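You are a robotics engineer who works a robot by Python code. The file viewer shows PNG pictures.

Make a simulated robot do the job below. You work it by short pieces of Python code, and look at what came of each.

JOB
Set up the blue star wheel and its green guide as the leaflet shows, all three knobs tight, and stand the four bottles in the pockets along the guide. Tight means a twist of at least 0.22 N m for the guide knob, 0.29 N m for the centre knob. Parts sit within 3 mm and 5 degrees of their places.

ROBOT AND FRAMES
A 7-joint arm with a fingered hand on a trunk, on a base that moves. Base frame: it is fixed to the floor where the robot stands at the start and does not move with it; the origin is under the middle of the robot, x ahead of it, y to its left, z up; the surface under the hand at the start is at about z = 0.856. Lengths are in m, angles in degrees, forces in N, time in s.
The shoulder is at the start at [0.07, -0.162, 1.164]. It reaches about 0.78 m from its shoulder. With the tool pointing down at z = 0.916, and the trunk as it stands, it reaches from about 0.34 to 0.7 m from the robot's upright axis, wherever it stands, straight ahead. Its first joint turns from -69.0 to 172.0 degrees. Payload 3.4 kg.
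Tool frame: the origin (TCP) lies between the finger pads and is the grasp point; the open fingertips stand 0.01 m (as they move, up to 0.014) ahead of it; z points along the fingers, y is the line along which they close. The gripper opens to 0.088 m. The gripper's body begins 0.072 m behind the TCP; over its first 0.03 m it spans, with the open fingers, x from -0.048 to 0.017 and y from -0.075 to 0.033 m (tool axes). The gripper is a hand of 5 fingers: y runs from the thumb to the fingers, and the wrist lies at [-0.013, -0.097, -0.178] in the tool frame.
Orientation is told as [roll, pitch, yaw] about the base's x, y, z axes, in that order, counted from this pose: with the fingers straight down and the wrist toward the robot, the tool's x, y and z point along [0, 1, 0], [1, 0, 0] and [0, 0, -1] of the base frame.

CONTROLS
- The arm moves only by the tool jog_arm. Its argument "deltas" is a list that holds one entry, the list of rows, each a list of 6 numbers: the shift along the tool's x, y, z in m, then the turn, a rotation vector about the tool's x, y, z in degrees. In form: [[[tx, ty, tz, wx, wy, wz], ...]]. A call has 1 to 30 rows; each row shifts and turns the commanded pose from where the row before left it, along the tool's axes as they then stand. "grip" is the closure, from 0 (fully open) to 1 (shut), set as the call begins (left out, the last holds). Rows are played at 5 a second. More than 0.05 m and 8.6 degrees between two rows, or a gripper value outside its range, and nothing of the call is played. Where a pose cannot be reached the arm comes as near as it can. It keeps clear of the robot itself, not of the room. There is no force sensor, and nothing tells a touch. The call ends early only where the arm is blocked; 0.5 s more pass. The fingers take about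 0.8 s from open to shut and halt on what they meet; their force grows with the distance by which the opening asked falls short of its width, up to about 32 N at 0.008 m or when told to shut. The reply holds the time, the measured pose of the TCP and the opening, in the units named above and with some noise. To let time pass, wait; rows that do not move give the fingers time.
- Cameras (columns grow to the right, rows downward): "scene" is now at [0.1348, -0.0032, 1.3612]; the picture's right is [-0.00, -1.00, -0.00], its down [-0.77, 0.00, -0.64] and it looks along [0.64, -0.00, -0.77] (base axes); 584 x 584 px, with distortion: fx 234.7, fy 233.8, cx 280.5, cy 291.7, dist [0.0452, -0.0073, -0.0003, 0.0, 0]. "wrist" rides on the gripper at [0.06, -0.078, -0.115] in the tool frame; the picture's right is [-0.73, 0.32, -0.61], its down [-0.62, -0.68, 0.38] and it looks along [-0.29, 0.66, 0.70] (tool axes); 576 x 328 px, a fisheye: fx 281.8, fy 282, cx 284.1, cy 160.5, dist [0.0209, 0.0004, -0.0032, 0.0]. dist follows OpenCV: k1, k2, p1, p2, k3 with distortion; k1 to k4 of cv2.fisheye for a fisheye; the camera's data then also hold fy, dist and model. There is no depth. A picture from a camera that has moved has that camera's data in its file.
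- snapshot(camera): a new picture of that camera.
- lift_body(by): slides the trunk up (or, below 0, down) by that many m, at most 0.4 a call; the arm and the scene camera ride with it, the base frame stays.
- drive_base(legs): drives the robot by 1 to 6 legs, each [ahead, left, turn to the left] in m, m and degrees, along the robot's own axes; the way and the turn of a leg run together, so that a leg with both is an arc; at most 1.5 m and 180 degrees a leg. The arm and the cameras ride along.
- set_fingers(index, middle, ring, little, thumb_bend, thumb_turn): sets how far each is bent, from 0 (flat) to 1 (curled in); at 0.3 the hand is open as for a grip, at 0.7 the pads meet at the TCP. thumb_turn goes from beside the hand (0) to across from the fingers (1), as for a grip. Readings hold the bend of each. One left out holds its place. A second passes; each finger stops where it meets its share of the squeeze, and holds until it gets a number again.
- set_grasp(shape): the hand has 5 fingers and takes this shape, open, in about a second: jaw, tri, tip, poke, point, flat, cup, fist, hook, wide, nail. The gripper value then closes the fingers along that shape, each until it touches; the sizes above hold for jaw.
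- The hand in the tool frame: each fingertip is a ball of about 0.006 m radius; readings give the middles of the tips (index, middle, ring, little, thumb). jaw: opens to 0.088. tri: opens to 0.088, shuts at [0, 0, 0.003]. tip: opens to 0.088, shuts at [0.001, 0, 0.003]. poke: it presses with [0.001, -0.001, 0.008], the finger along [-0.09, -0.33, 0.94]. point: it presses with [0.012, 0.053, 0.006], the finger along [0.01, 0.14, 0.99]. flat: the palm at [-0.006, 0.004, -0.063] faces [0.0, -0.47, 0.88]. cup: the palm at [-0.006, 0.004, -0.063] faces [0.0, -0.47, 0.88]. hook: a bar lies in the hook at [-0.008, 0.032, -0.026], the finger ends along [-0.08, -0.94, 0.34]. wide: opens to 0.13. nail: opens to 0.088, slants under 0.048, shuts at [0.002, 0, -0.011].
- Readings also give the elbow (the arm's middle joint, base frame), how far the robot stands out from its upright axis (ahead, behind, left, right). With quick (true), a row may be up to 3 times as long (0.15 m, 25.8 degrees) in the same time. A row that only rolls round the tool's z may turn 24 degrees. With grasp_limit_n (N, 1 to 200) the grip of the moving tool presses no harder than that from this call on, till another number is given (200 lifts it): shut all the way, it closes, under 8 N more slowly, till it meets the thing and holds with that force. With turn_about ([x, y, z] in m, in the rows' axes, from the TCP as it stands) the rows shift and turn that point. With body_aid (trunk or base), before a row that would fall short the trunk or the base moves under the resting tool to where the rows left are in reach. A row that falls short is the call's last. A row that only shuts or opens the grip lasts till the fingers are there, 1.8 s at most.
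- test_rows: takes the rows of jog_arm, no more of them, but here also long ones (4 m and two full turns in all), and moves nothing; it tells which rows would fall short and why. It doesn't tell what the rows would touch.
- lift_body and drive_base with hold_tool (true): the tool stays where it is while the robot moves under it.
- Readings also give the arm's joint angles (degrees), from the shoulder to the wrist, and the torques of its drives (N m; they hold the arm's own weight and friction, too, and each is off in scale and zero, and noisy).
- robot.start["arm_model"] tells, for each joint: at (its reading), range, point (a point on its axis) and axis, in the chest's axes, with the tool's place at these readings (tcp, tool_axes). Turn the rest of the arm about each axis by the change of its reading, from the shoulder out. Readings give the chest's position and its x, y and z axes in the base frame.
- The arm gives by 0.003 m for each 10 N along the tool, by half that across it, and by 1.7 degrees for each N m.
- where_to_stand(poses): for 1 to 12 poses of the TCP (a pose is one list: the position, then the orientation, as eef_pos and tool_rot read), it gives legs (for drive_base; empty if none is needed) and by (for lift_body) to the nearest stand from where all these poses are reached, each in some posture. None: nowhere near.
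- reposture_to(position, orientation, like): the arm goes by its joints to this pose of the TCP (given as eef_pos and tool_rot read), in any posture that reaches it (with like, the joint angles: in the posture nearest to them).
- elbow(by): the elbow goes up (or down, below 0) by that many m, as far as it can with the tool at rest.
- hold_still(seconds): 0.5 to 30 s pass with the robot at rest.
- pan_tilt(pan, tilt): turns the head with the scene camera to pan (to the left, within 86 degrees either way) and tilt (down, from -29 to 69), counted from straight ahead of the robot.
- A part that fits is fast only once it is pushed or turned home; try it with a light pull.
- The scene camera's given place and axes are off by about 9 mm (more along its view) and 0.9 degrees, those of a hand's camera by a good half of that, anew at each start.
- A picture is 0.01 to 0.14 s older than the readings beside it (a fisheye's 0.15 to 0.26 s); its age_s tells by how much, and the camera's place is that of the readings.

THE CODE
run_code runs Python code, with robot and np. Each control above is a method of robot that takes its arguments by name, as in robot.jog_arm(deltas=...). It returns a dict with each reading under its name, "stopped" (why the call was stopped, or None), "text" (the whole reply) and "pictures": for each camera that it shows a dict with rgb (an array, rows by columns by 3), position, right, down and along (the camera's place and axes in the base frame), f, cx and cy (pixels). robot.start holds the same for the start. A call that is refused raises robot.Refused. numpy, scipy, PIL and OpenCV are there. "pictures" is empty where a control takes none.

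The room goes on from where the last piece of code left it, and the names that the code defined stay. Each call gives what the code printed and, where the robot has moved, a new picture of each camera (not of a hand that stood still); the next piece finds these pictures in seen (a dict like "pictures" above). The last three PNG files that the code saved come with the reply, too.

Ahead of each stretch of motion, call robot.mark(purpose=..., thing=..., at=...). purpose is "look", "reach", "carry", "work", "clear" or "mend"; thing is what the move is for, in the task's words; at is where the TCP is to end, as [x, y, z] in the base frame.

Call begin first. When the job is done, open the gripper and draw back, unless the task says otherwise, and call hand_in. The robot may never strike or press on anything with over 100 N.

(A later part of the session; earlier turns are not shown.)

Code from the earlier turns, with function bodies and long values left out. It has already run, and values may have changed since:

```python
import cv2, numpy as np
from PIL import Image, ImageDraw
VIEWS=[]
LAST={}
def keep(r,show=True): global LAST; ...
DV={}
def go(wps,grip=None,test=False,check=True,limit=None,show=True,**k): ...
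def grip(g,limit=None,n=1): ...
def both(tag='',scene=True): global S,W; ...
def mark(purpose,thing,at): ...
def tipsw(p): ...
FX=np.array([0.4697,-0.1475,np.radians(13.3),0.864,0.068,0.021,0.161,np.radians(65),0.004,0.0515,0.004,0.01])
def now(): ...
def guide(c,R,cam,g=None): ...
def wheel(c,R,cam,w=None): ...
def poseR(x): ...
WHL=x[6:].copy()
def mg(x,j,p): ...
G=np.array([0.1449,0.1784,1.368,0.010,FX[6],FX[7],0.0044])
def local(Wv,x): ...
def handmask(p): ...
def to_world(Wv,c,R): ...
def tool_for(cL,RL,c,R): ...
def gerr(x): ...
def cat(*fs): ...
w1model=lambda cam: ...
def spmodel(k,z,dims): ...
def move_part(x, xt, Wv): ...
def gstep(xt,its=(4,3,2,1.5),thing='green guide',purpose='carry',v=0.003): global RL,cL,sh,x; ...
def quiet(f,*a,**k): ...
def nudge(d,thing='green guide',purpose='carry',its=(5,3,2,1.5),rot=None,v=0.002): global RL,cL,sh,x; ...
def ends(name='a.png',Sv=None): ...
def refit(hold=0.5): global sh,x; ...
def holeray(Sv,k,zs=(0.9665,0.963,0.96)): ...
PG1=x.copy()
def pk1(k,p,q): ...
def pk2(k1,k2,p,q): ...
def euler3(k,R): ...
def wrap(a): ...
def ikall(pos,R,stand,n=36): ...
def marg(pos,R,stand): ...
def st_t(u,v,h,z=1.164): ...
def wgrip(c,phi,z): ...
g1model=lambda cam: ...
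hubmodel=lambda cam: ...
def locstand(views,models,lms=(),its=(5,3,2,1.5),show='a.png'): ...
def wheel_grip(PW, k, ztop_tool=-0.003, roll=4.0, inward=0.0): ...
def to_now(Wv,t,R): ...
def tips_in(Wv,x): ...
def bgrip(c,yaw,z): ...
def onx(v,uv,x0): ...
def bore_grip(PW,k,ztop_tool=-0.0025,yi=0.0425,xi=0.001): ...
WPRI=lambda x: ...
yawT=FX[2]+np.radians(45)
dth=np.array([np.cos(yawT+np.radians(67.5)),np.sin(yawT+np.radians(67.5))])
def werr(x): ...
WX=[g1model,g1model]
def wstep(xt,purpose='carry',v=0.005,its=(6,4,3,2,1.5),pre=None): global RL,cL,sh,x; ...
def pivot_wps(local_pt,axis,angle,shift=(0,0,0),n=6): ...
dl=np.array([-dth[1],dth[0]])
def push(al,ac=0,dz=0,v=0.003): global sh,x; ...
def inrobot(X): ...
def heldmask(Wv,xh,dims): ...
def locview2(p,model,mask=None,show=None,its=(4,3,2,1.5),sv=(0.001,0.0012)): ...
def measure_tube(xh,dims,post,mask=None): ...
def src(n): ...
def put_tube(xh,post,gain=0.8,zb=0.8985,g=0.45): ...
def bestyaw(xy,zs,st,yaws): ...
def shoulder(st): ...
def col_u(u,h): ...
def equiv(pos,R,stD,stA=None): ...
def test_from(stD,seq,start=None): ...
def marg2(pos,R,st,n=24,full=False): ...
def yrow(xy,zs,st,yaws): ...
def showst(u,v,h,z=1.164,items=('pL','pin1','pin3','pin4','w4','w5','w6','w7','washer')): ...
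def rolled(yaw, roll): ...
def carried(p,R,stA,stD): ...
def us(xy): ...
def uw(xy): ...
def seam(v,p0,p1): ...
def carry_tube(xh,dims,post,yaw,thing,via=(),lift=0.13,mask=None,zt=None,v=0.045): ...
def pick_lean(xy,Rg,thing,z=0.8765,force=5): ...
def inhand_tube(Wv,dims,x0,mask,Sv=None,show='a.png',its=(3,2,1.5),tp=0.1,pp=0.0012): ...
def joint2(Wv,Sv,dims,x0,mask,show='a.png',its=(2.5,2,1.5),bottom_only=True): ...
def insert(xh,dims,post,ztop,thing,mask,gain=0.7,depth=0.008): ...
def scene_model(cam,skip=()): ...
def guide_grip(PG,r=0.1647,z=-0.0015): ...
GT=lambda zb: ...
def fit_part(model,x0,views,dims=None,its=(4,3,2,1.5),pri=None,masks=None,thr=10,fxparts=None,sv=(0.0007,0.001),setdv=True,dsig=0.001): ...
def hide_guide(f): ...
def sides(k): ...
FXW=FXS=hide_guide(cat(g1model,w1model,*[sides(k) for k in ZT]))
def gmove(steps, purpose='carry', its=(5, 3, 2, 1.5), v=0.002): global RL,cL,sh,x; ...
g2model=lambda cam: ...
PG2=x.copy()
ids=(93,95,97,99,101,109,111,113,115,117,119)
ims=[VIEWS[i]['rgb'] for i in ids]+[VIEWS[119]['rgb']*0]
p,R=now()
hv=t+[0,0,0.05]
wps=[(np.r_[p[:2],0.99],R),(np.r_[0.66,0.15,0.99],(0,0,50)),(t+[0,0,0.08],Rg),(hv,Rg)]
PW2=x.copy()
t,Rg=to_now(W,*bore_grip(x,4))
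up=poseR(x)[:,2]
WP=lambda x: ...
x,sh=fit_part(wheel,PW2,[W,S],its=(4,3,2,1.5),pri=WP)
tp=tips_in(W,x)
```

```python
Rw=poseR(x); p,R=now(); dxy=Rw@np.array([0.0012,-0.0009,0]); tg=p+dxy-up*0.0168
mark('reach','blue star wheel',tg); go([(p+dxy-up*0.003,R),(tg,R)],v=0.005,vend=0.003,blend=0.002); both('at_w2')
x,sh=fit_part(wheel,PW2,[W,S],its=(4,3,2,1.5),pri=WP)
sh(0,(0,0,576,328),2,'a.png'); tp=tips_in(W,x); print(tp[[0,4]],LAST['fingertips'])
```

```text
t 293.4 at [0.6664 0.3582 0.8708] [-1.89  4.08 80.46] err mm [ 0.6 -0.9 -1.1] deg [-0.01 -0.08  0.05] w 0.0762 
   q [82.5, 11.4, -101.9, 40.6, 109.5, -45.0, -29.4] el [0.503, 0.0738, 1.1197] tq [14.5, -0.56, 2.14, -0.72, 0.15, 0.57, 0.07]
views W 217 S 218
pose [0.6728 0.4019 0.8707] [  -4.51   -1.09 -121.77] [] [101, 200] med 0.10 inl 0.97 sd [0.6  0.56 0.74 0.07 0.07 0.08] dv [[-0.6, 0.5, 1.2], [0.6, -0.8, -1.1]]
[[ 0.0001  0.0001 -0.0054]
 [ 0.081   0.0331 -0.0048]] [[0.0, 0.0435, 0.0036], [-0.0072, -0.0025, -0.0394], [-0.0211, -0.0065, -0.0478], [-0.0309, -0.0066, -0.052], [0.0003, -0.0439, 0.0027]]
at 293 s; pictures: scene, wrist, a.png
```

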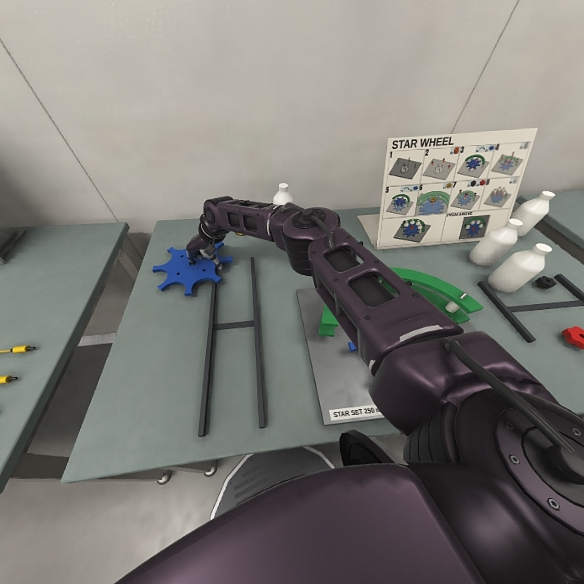

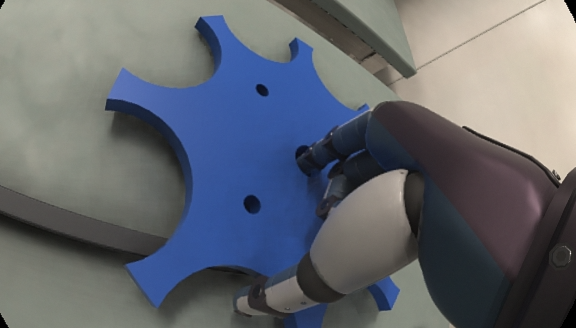

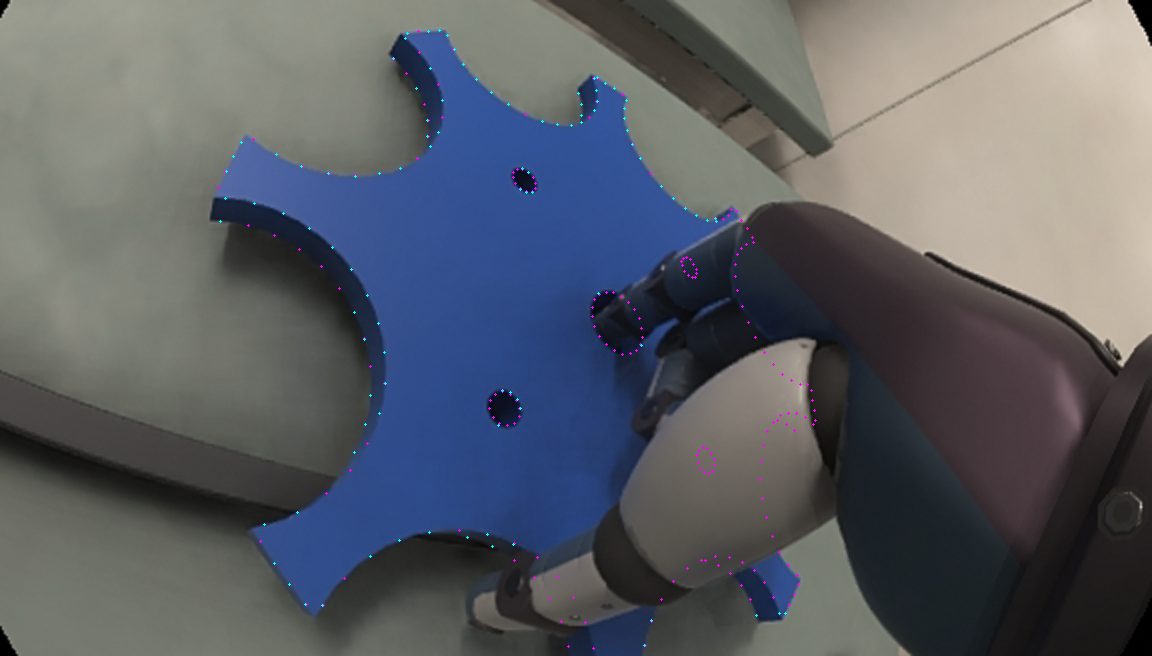

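```python
grip(1.0,22); both('w2_grip')
x,sh=fit_part(wheel,x,[W,S],its=(6,4,3,2,1.5),pri=lambda x:np.r_[(x[:3]-PW2[:3])/0.003,(x[3:6]-PW2[3:6])/0.02])
tp=tips_in(W,x); print(tp[[0,4]])
ok=(tp[[0,4],2]<-0.003).all() and LAST['grip_width']>0.05
if ok:
    cL,RL=local(W,x); p,R=now(); xt=np.r_[x[:2],x[2]+0.028,0,0,x[5]]; tg,Rg=move_part(x,xt,W)
    mark('carry','blue star wheel',np.r_[0.466,-0.1887,0.9525])
    go([(p+[0,0,0.008],R),(tg,Rg)],v=0.007,vend=0.003,blend=0.004); both('w2_lift')
    x,sh=fit_part(wheel,to_world(W,cL,RL),[W,S],its=(8,6,4,3,2,1.5)); print(tips_in(W,x)[[0,4]])
sh(0,(0,0,576,328),2,'a.png')
```

```text
grip 1.0 w 0.0638 tips [[0.0001, 0.0364, 0.004], [-0.0068, -0.0025, -0.041], [-0.0208, -0.0046, -0.049], [-0.0304, -0.0078, -0.0532], [-0.0003, -0.0339, 0.0035]] bend [0.42, 0.94, 0.97, 0.97, 0.41, 1.0] None
views W 219 S 220
pose [0.6726 0.4015 0.8709] [  -4.51   -1.06 -121.81] [] [105, 211] med 0.10 inl 0.94 sd [0.61 0.51 0.56 0.07 0.08 0.07] dv [[-0.5, 0.1, 0.1], [0.6, -0.7, -1.0]]
[[ 0.0061  0.003  -0.0069]
 [ 0.071   0.0301 -0.0067]]
t 296.3 at [0.6658 0.3576 0.896 ] [-0.07 -0.05 80.51] err mm [-0.7 -1.   0.3] deg [-0.18  0.05  0.02] w 0.0598 
   q [84.1, 16.1, -99.6, 47.8, 109.7, -43.4, -27.4] el [0.5143, 0.0532, 1.1303] tq [15.61, 0.05, 3.03, -0.35, 0.41, 0.9, 0.05]
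views W 221 S 222
pose [0.6734 0.4004 0.8987] [  -0.47   -0.55 -122.99] [] [110, 195] med 0.10 inl 0.94 sd [0.56 0.54 0.56 0.07 0.07 0.11] dv [[-0.1, 0.2, 0.1], [0.5, -0.7, -1.0]]
[[ 0.0072  0.0043 -0.0067]
 [ 0.0706  0.0301 -0.0066]]
at 296 s; pictures: scene, wrist, a.png
```

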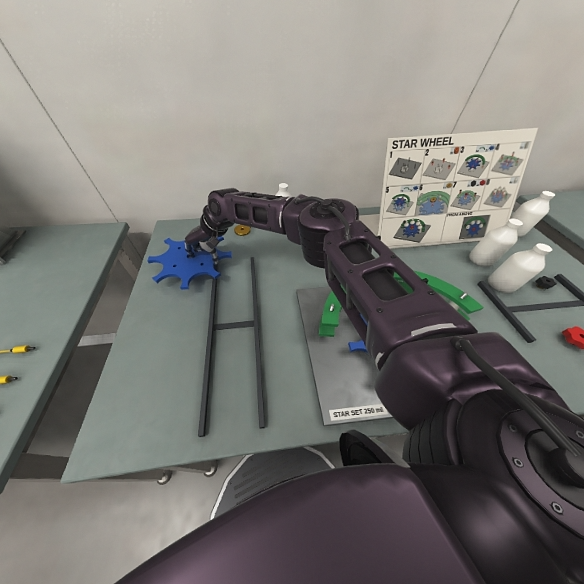

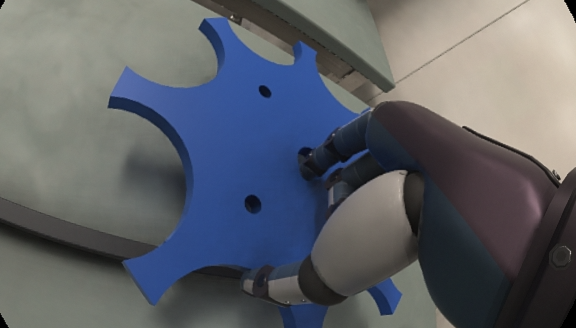

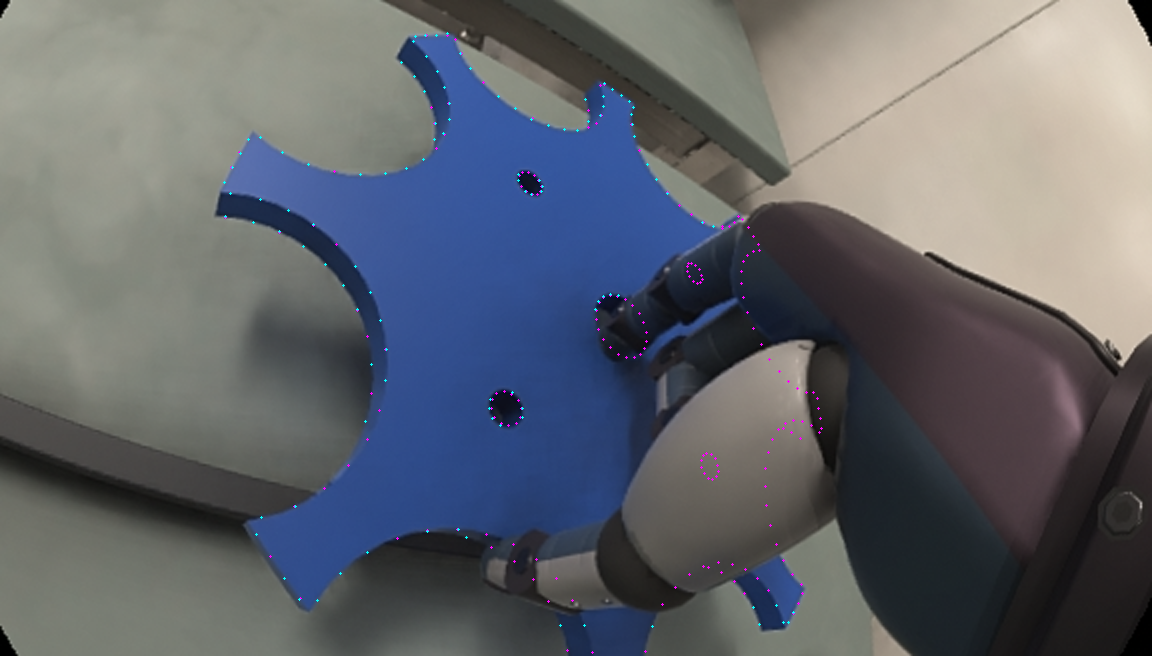

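```python
cL,RL=local(W,x)
yawT=FX[2]+np.pi/4-np.pi; a=np.degrees(yawT)+202.5; dth=np.array([np.cos(np.radians(a)),np.sin(np.radians(a))]); dl=np.array([-dth[1],dth[0]]); print(a)
WT=lambda zb,off=0.0043:np.r_[FX[:2]-off*dth,zb+0.010,0,0,yawT]
tg,Rg=tool_for(cL,RL,WT(0.974)[:3],poseR(WT(0.974))); p,R=now()
wps=[(np.r_[p[:2]+[-0.01,-0.01],0.99],R),(np.r_[0.56,0.05,1.01],Rg),(tg+[0,0,0.025],Rg),(tg,Rg)]
go(wps+[(tg-[0,0,0.03],Rg)],test=True,v=0.03)
mark('carry','blue star wheel',tg); go(wps,v=0.03,blend=0.02); both('w2_hover')
def hide_wheel(f):
    def g(cam):
        P,T,v=f(cam); R=poseR(x); L=(P-x[:3])@R; c=(cam-x[:3])@R; v=v.copy()
        for z in (0,-0.01):
            t=(z-L[:,2])/(c[2]-L[:,2]); X=L+(c-L)*t[:,None]; r=np.hypot(X[:,0],X[:,1]); an=np.arctan2(X[:,1],X[:,0]); a0=np.floor(an/(np.pi/4))*np.pi/4+np.pi/8
            v&=~((t>0)&(r<WHL[0]+0.004)&(np.hypot(X[:,0]-WHL[1]*np.cos(a0),X[:,1]-WHL[1]*np.sin(a0))>WHL[2]-0.004))
        return P,T,v
    return g
def under_g2(f):
    def g(cam):
        P,T,v=f(cam); R=poseR(PG2); L=(P-PG2[:3])@R; c=(cam-PG2[:3])@R; v=v.copy()
        for z in (0,-0.01):
            t=(z-L[:,2])/(c[2]-L[:,2]); X=L+(c-L)*t[:,None]; r=np.hypot(X[:,0],X[:,1])
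            v&=~((t>0)&(r>G[0]-0.003)&(r<G[1]+0.003)&(np.abs(np.arctan2(X[:,1],X[:,0]))<G[2]+0.03))
        return P,T,v
    return g
WX=[hide_wheel(cat(g2model,under_g2(g1model),w1model))]*2
x=to_world(W,cL,RL); x,sh=fit_part(wheel,x,[W,S],fxparts=WX,its=(8,6,4,3,2,1.5)); werr(x); print(tips_in(W,x)[[0,4]])
sh(0,(0,0,576,328),2,'a.png'); sh(1,(300,230,510,400),6,'b.png')
```

```text
80.58980209810512
27 rows: every row is in reach
t 302.7 at [ 0.4656 -0.1919  0.9812] [ 0.41 -0.42 81.82] err mm [1.6 1.2 0. ] deg [-0.01 -0.12 -0.13] w 0.0591 
   q [84.6, 126.9, -89.7, 119.3, 125.3, -68.3, -67.8] el [0.215, -0.3594, 1.1813] tq [-2.06, 0.65, 3.55, 0.34, 0.85, 0.29, 0.16]
views W 223 S 224
pose [ 0.4723 -0.1492  0.9829] [  -0.79    0.1  -120.95] [] [151, 481] med 0.11 inl 0.95 sd [0.12 0.1  0.13 0.06 0.07 0.05] dv [[1.0, 0.1, -0.0], [-0.5, -0.5, -0.7]]
wheel off mm [ 0.25 -2.53] along/across -2.45 -0.66 yaw err 0.96 bottom z 0.9729 tilt [-0.79  0.1 ]
[[ 0.0066  0.0033 -0.006 ]
 [ 0.0706  0.0303 -0.0067]]
at 303 s; pictures: scene, wrist, a.png, b.png
```

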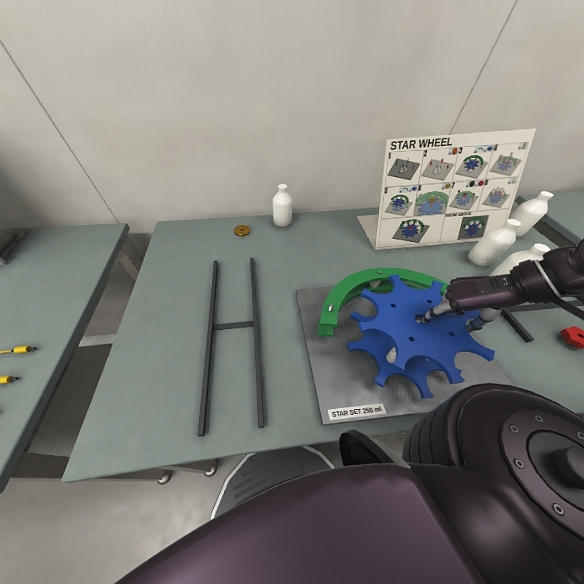

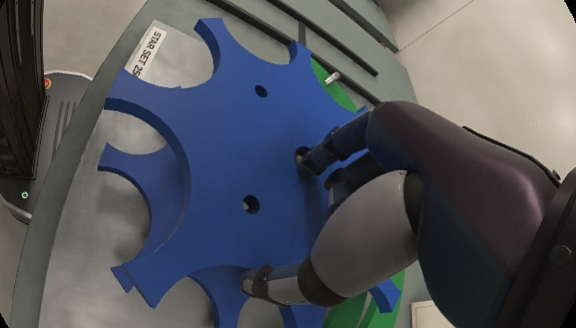

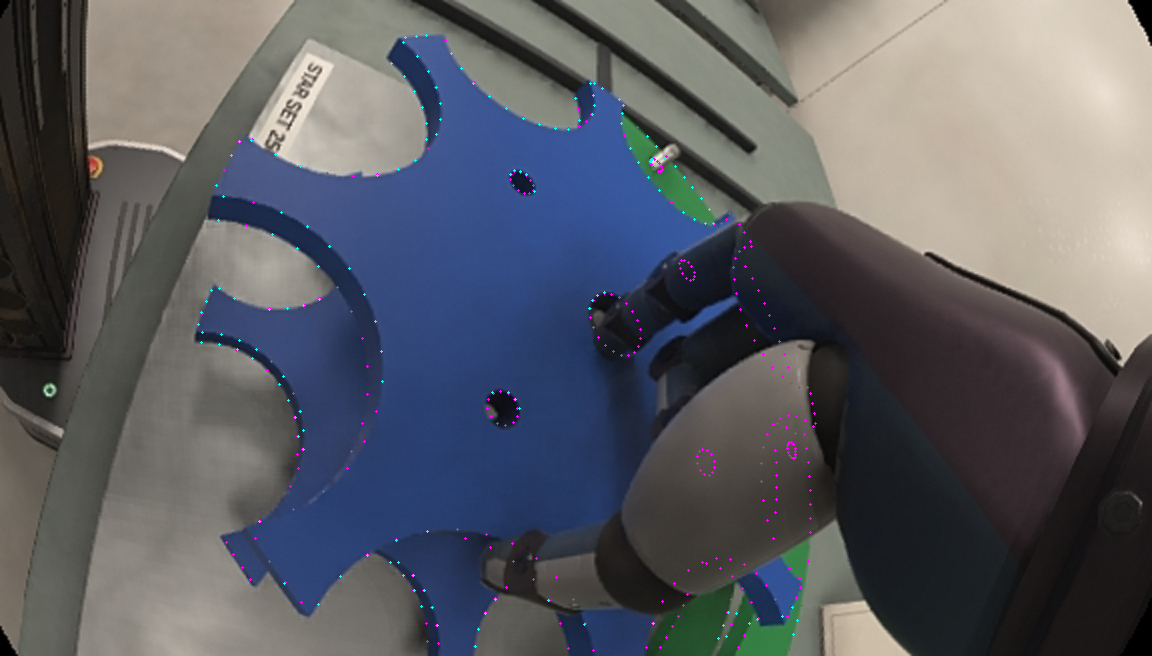

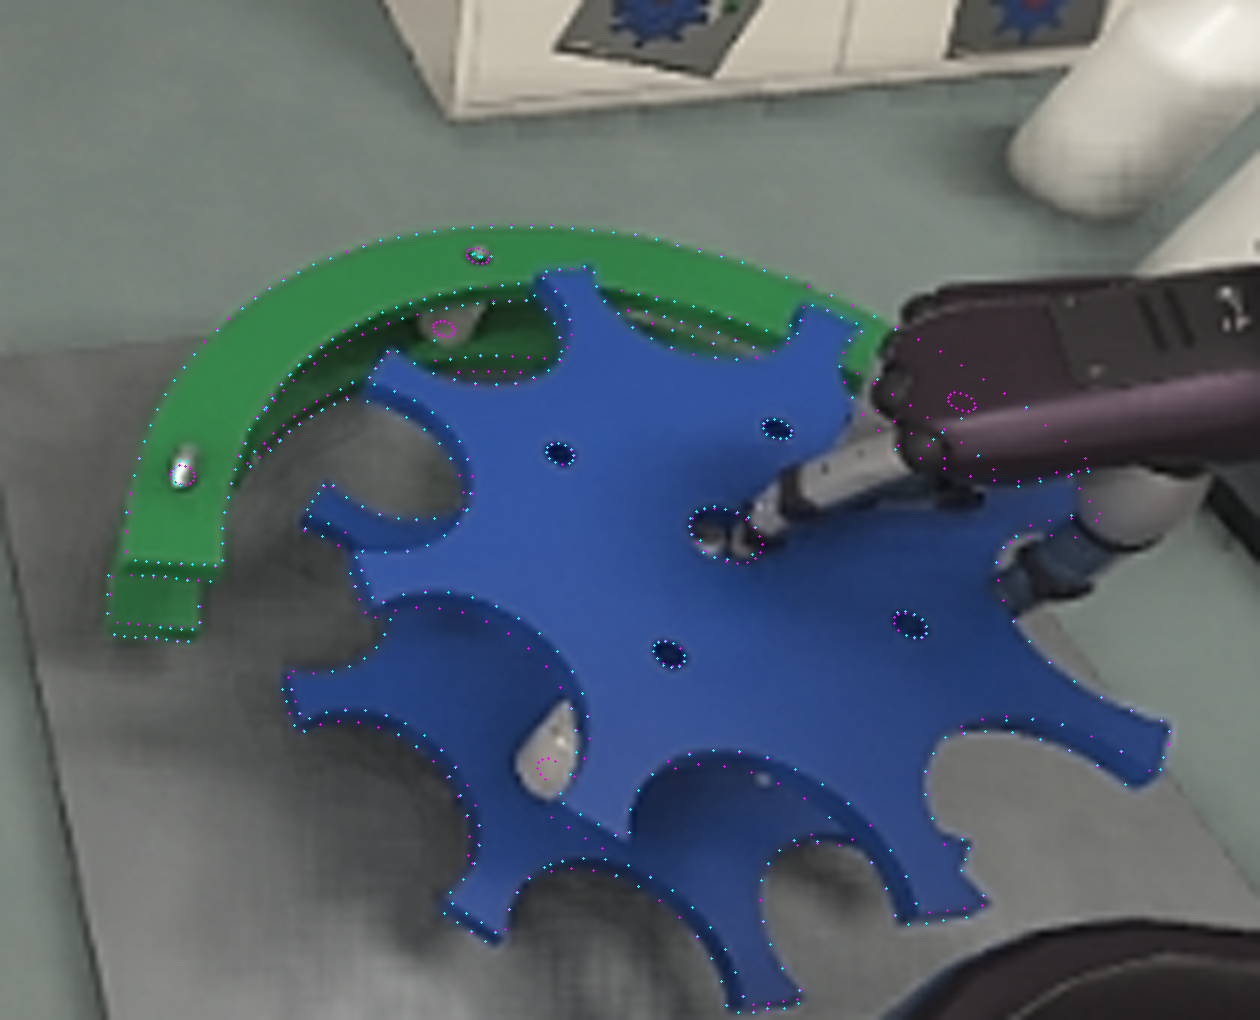

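```python
xt=WT(0.955); wstep(xt,pre=0.013,v=0.004); print(tips_in(W,x)[[0,4]])
sh(0,(0,0,576,328),2,'a.png'); sh(1,(300,230,510,400),6,'b.png')
```

```text
t 304.2 at [ 0.4642 -0.1934  0.9628] [ 0.72 -1.2  81.06] err mm [0.2 0.1 0.1] deg [0.04 0.29 0.21] w 0.0594 
   q [85.3, 127.1, -94.2, 118.8, 124.8, -65.4, -70.1] el [0.2123, -0.3565, 1.1804] tq [-1.56, 0.85, 3.38, 0.86, 0.78, 0.4, 0.14]
views W 225 S 226
pose [ 0.4707 -0.1499  0.9658] [   0.2    -0.14 -120.89] [] [145, 466] med 0.11 inl 0.94 sd [0.12 0.11 0.14 0.07 0.08 0.05] dv [[0.0, 0.5, 1.1], [-0.1, -0.4, -0.2]]
wheel off mm [-1.33 -3.23] along/across -3.41 0.79 yaw err 1.02 bottom z 0.9558 tilt [ 0.2  -0.14]
[[ 0.007   0.0037 -0.0052]
 [ 0.0713  0.0298 -0.0057]]
at 304 s; pictures: scene, wrist, a.png, b.png
```

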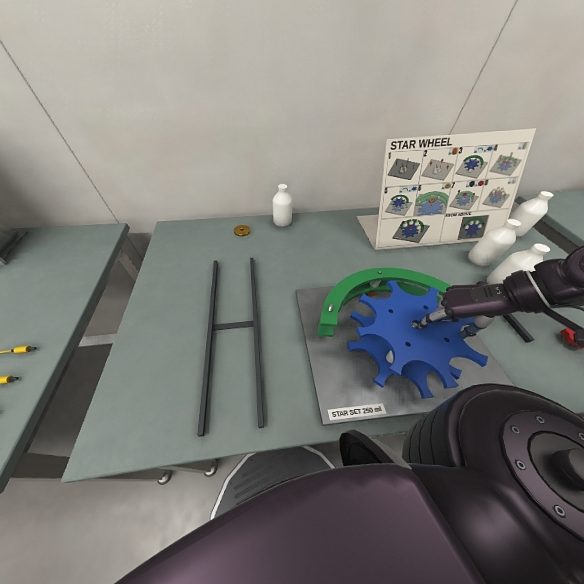

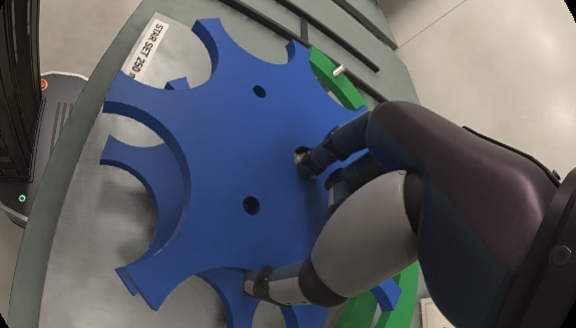

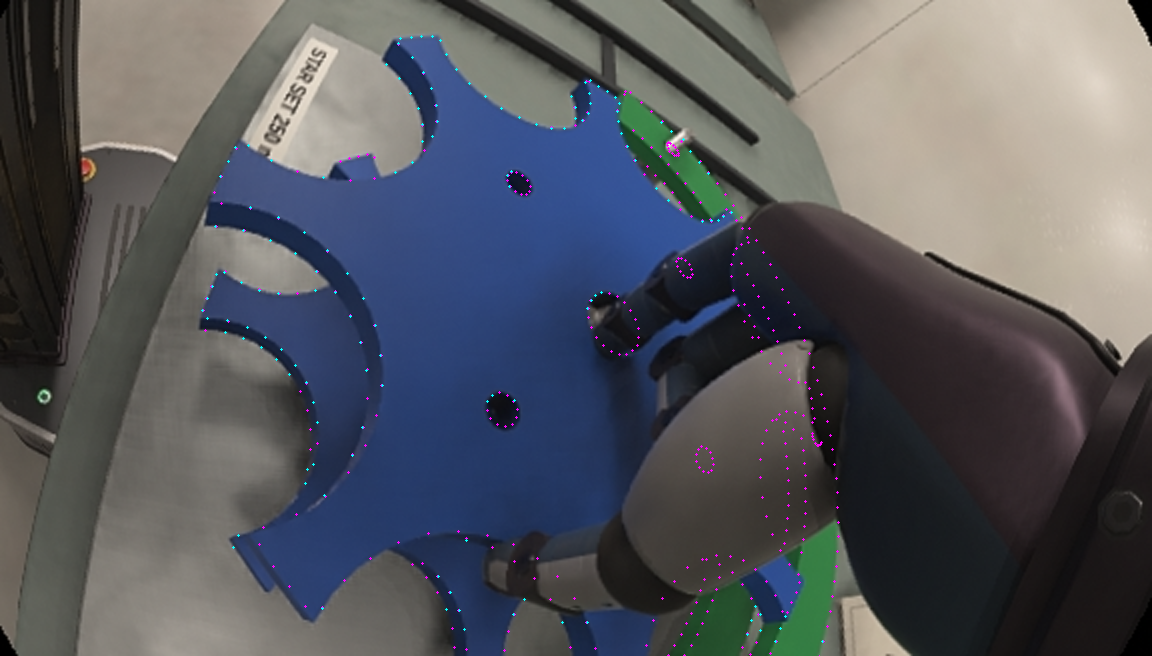

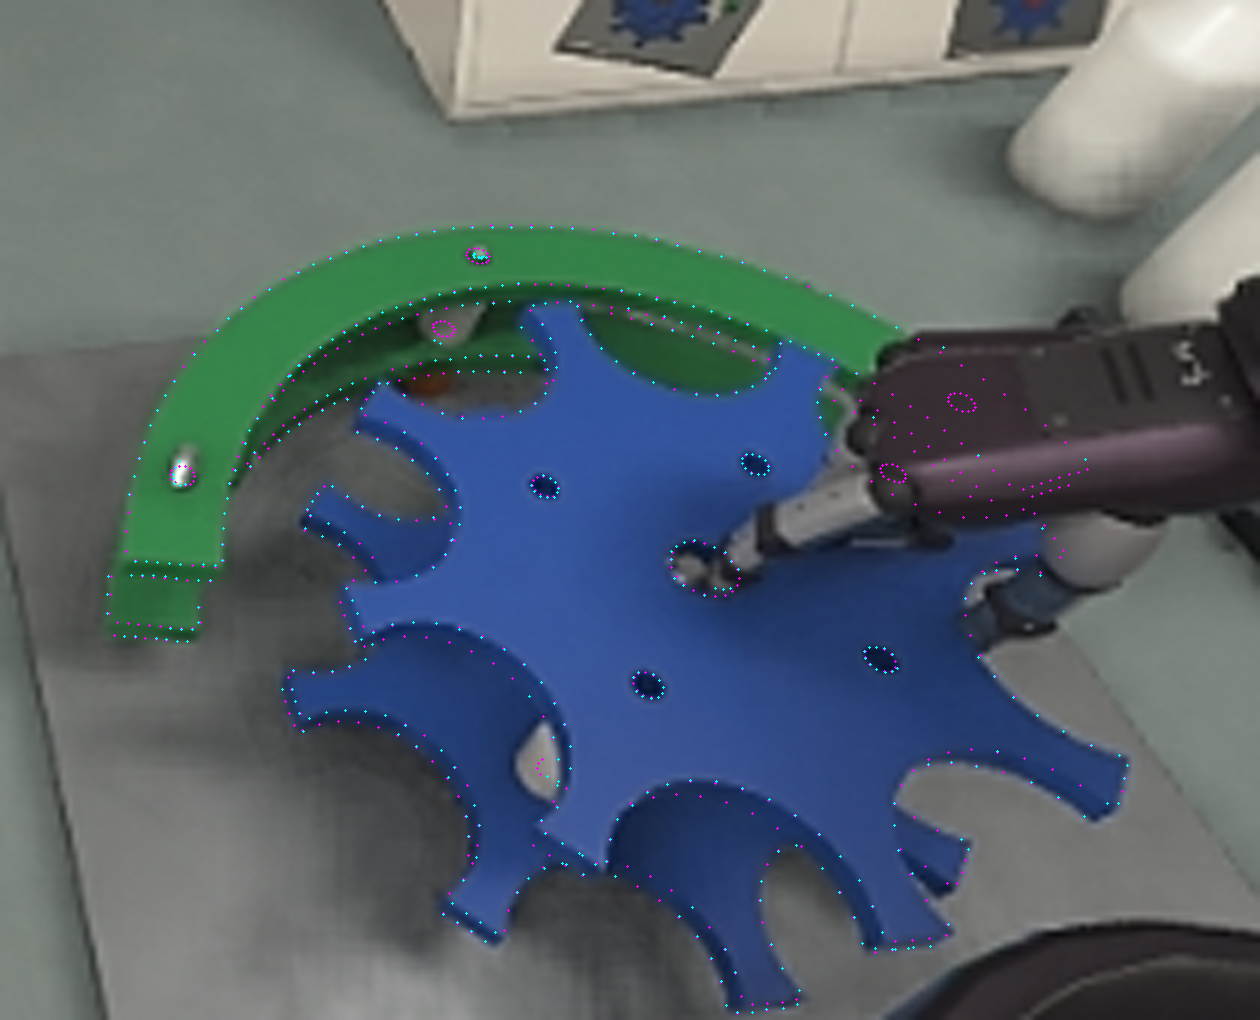

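```python
xt=WT(0.9440); xt[5]+=np.radians(0.1); wstep(xt,pre=0.008,v=0.003); print(tips_in(W,x)[[0,4]])
sh(0,(0,0,576,328),2,'a.png'); sh(1,(300,230,510,400),6,'b.png')
```

```text
t 305.7 at [ 0.4632 -0.1947  0.9525] [ 0.7  -1.03 80.06] err mm [-0.9 -0.4  1.5] deg [ 0.02 -0.13 -0.08] w 0.0594 
   q [85.2, 127.3, -96.4, 118.9, 123.9, -63.4, -70.4] el [0.2094, -0.3593, 1.1783] tq [-1.54, 1.34, 2.88, 0.71, 0.77, 0.32, 0.05]
views W 227 S 228
pose [ 0.471  -0.1519  0.9545] [   0.01   -0.14 -121.98] [] [164, 494] med 0.11 inl 0.93 sd [0.11 0.1  0.12 0.07 0.07 0.04] dv [[1.0, 0.2, -0.3], [-0.3, -0.4, -0.4]]
wheel off mm [-1.05 -5.3 ] along/across -5.4 0.17 yaw err -0.06 bottom z 0.9445 tilt [ 0.01 -0.14]
[[ 0.0066  0.0035 -0.0059]
 [ 0.0709  0.0296 -0.0063]]
at 306 s; pictures: scene, wrist, a.png, b.png
```

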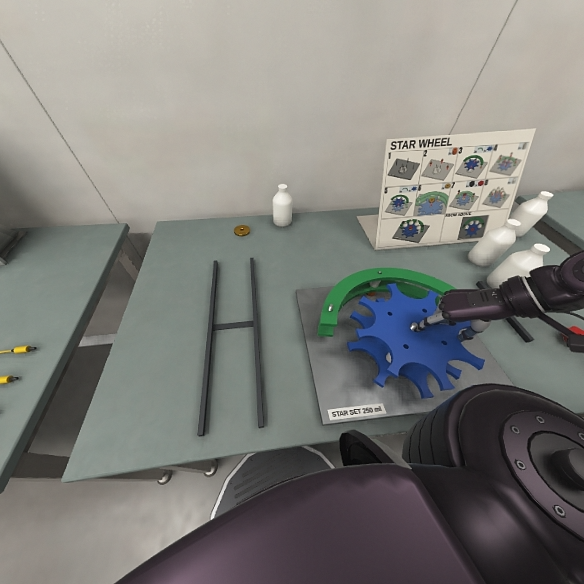

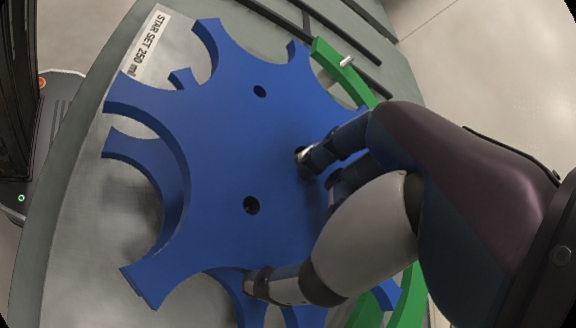

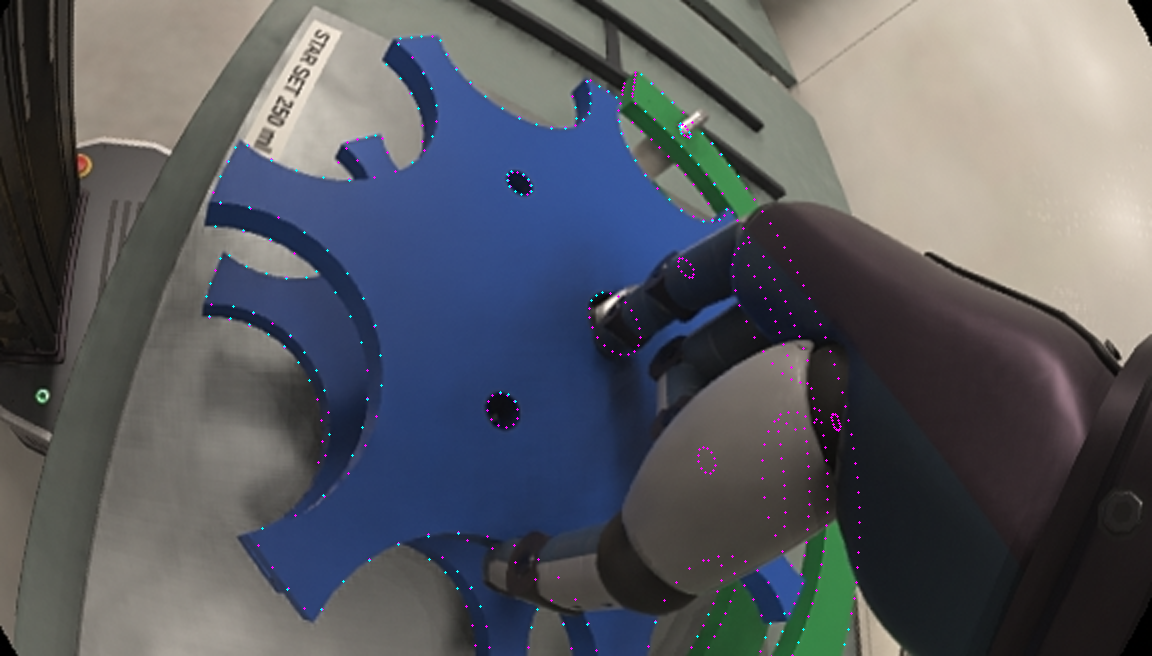

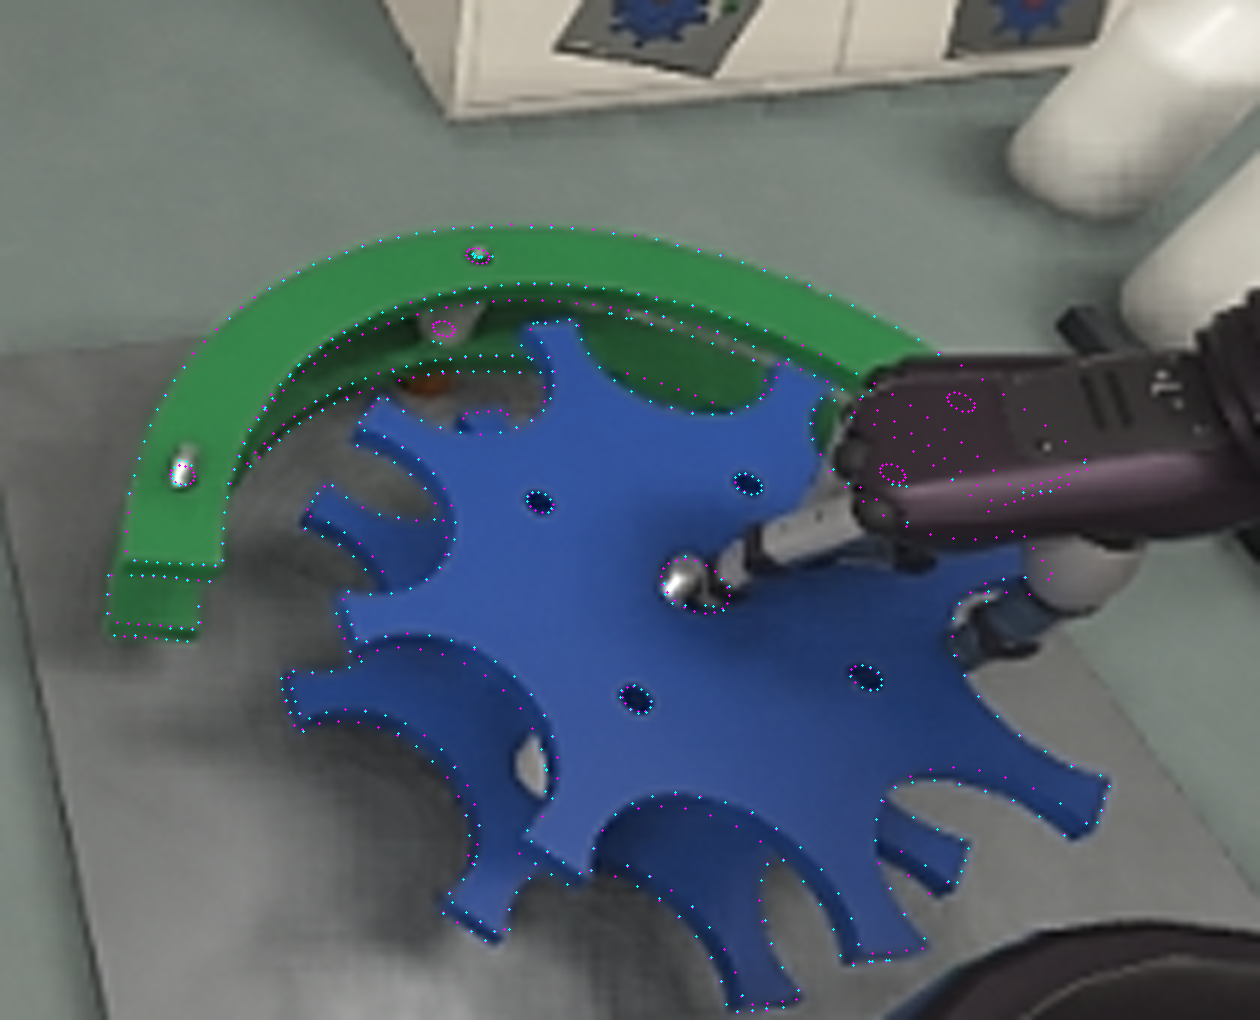

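```python
mark('clear','blue star wheel',now()[0]); r=keep(robot.set_fingers(index=0.40,thumb_bend=0.28),False); print(r['bend'],r['fingertips']); both('w2_open')
x,sh=fit_part(wheel,x,[W,S],fxparts=WX,its=(6,4,3,2,1.5)); werr(x); print(tips_in(W,x)[[0,4]])
sh(0,(0,0,576,328),2,'a.png')
wps=pivot_wps(LAST['fingertips'][4],np.r_[dl,0],-20); go(wps,test=True,v=0.01,w=3)
```

```text
[0.42, 1.0, 1.0, 1.0, 0.3, 1.0] [[-0.0004, 0.037, 0.0033], [-0.007, -0.0023, -0.0492], [-0.0216, -0.0039, -0.0545], [-0.031, -0.0044, -0.0597], [-0.0045, -0.0524, 0.0003]]
views W 229 S 230
pose [ 0.4706 -0.1528  0.9547] [   0.09   -0.09 -121.69] [] [189, 516] med 0.10 inl 0.94 sd [0.1  0.09 0.11 0.06 0.07 0.04] dv [[1.7, 1.6, -0.1], [-0.3, -0.3, -0.5]]
wheel off mm [-1.42 -6.12] along/across -6.28 0.4 yaw err 0.22 bottom z 0.9447 tilt [ 0.09 -0.09]
[[ 0.0056  0.0029 -0.0054]
 [ 0.0871  0.0399 -0.0044]]
8 rows: every row is in reach
at 307 s; pictures: scene, wrist, a.png
```

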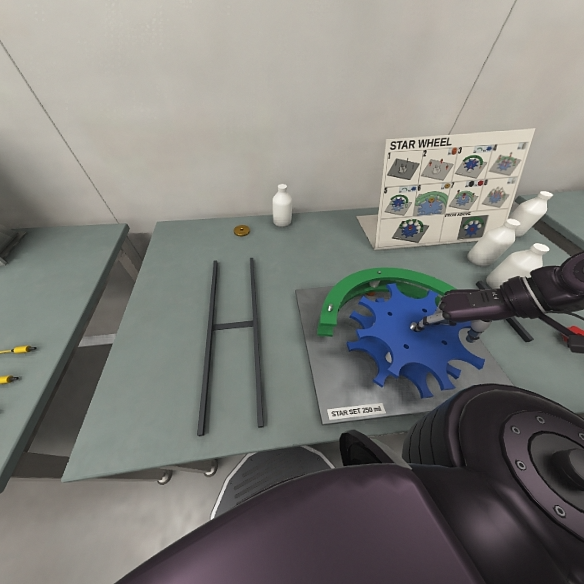

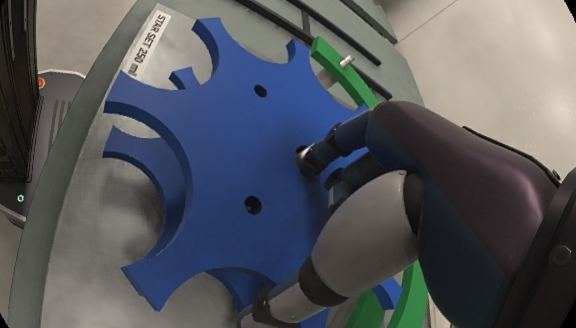

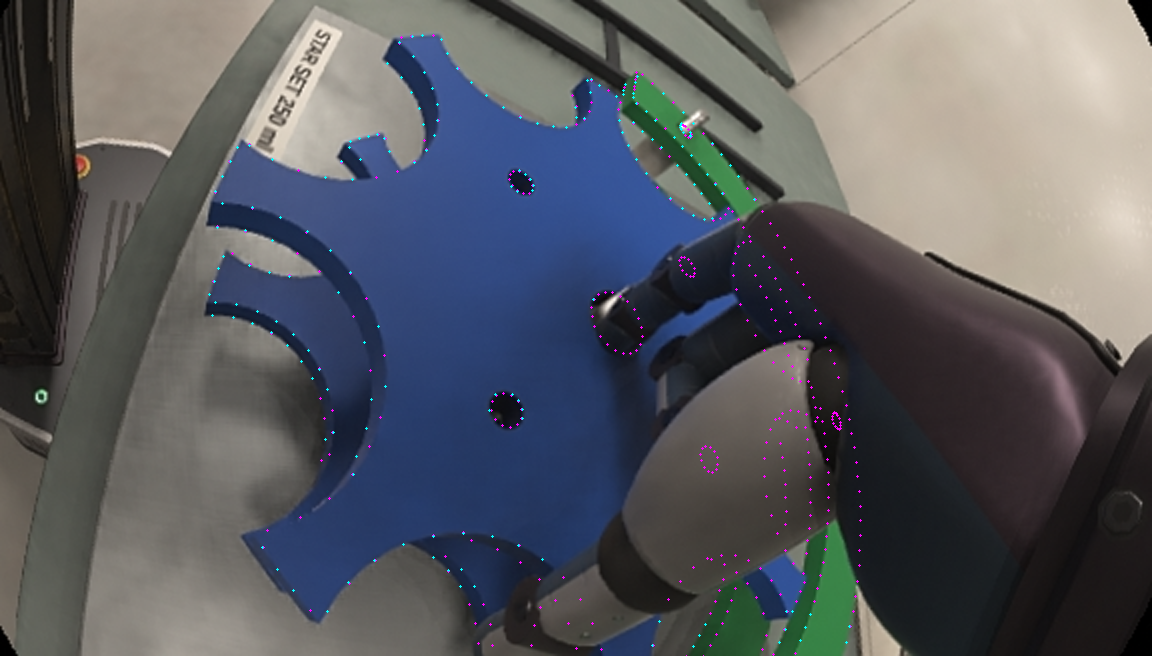

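```python
wps=pivot_wps(LAST['fingertips'][4],np.r_[dl,0],-20,shift=np.r_[0.003*dth+0.002*dl,-0.001])
mark('clear','blue star wheel',wps[-1][0]); go(wps,v=0.01,w=3); both('w2_pitched')
x,sh=fit_part(wheel,x,[W,S],fxparts=WX,its=(8,6,4,3,2,1.5)); werr(x); print(tips_in(W,x)[[0,4]])
th=tipsw(W)[4]; print('thumb rel. wheel: along %.4f across %.4f z %.4f'%((th[:2]-x[:2])@dth,(th[:2]-x[:2])@dl,th[2]-x[2]),LAST['fingertips'][4])
sh(0,(0,0,576,328),2,'a.png'); sh(1,(300,230,510,400),6,'b.png')
```

```text
t 309.0 at [ 0.4599 -0.1954  0.9689] [  1.01 -21.08  79.94] err mm [0.3 2.1 0.3] deg [-0.21  0.15 -0.03] w 0.0756 
   q [96.7, 131.4, -104.5, 109.1, 141.2, -71.1, -85.9] el [0.1874, -0.356, 1.1369] tq [-3.45, -2.0, 3.15, 1.27, 0.62, 0.2, 0.16]
views W 231 S 232
pose [ 0.4706 -0.1527  0.9547] [   0.09   -0.06 -121.68] [] [188, 550] med 0.10 inl 0.95 sd [0.1  0.1  0.1  0.06 0.05 0.04] dv [[1.3, 1.4, -0.8], [-0.1, -0.4, -0.4]]
wheel off mm [-1.37 -6.04] along/across -6.18 0.36 yaw err 0.23 bottom z 0.9447 tilt [ 0.09 -0.06]
[[ 0.0074 -0.0054  0.0225]
 [ 0.0832  0.035  -0.0042]]
thumb rel. wheel: along -0.0903 across -0.0009 z -0.0044 [-0.0039, -0.0508, -0.0008]
at 309 s; pictures: scene, wrist, a.png, b.png
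```

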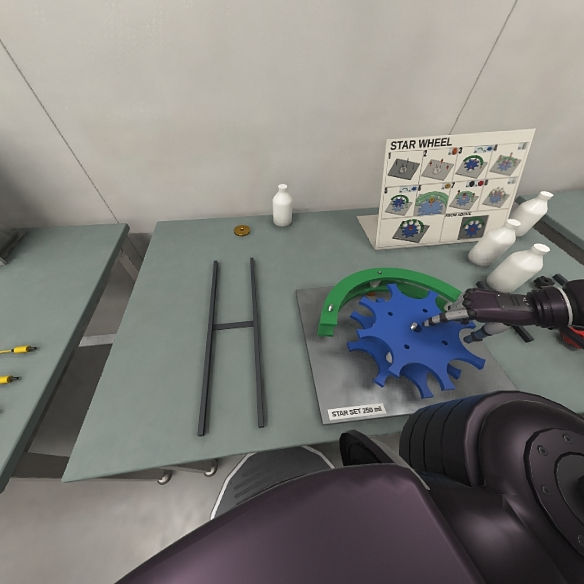

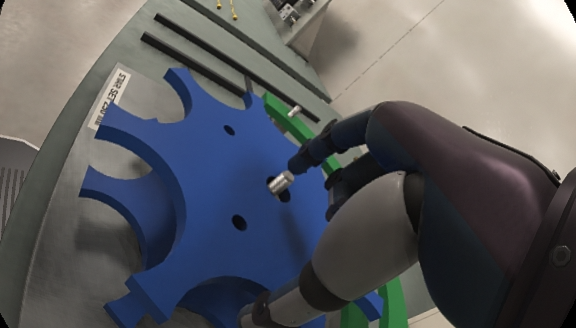

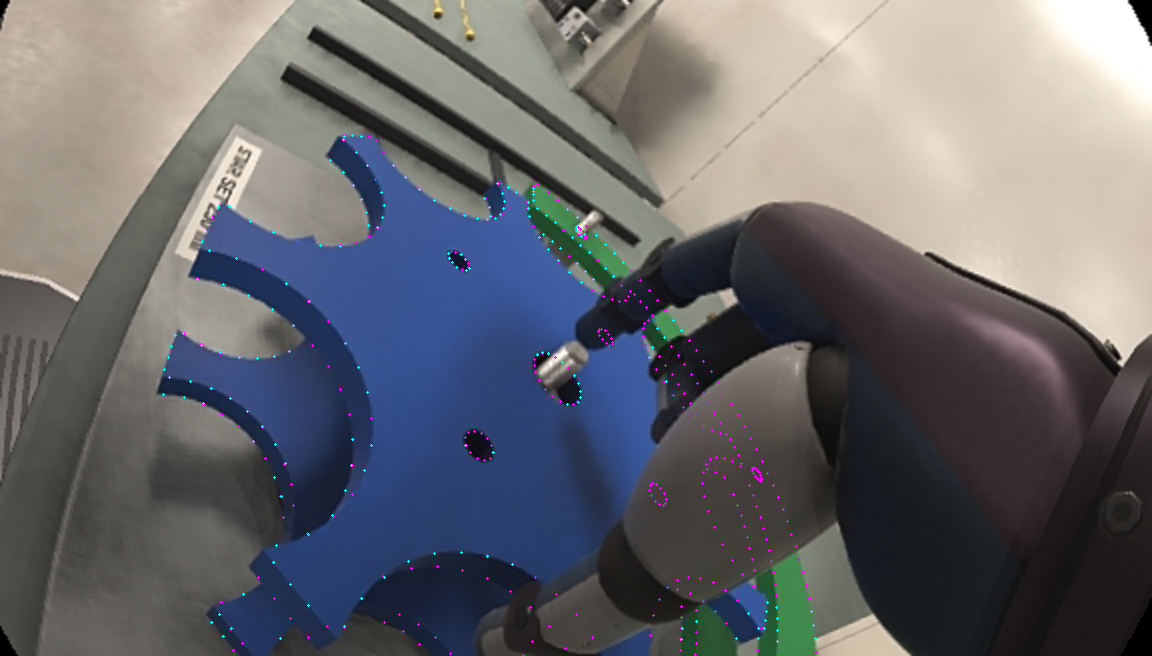

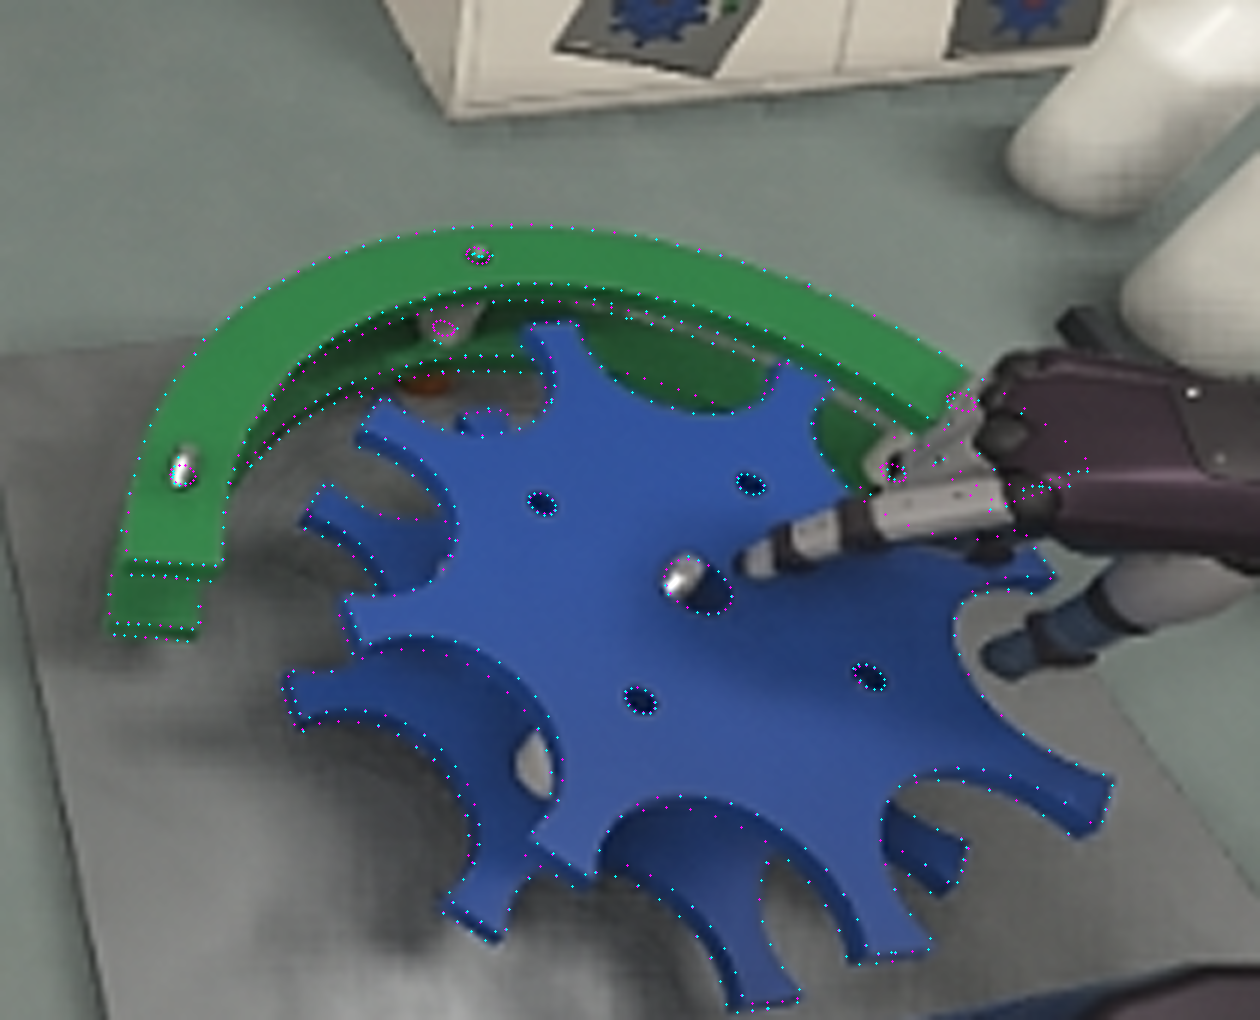

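```python
push(0.0125,ac=0.0003,dz=-0.0005,v=0.004)
sh(1,(300,230,510,400),6,'b.png')
```

```text
pose [ 0.4725 -0.147   0.9484] [   1.88    0.61 -120.98] [] [161, 503] med 0.14 inl 0.87 sd [0.17 0.15 0.19 0.09 0.12 0.07] dv [[4.6, 2.4, -9.5], [-1.2, -0.6, -0.9]]
wheel off mm [ 0.48 -0.41] along/across -0.33 -0.54 yaw err 0.93 bottom z 0.9384 tilt [1.88 0.61]
thumb rel. wheel: along -0.0769 across -0.0011 z -0.0086 [-0.0038, -0.0503, 0.0011]
at 311 s; pictures: scene, wrist, b.png
```

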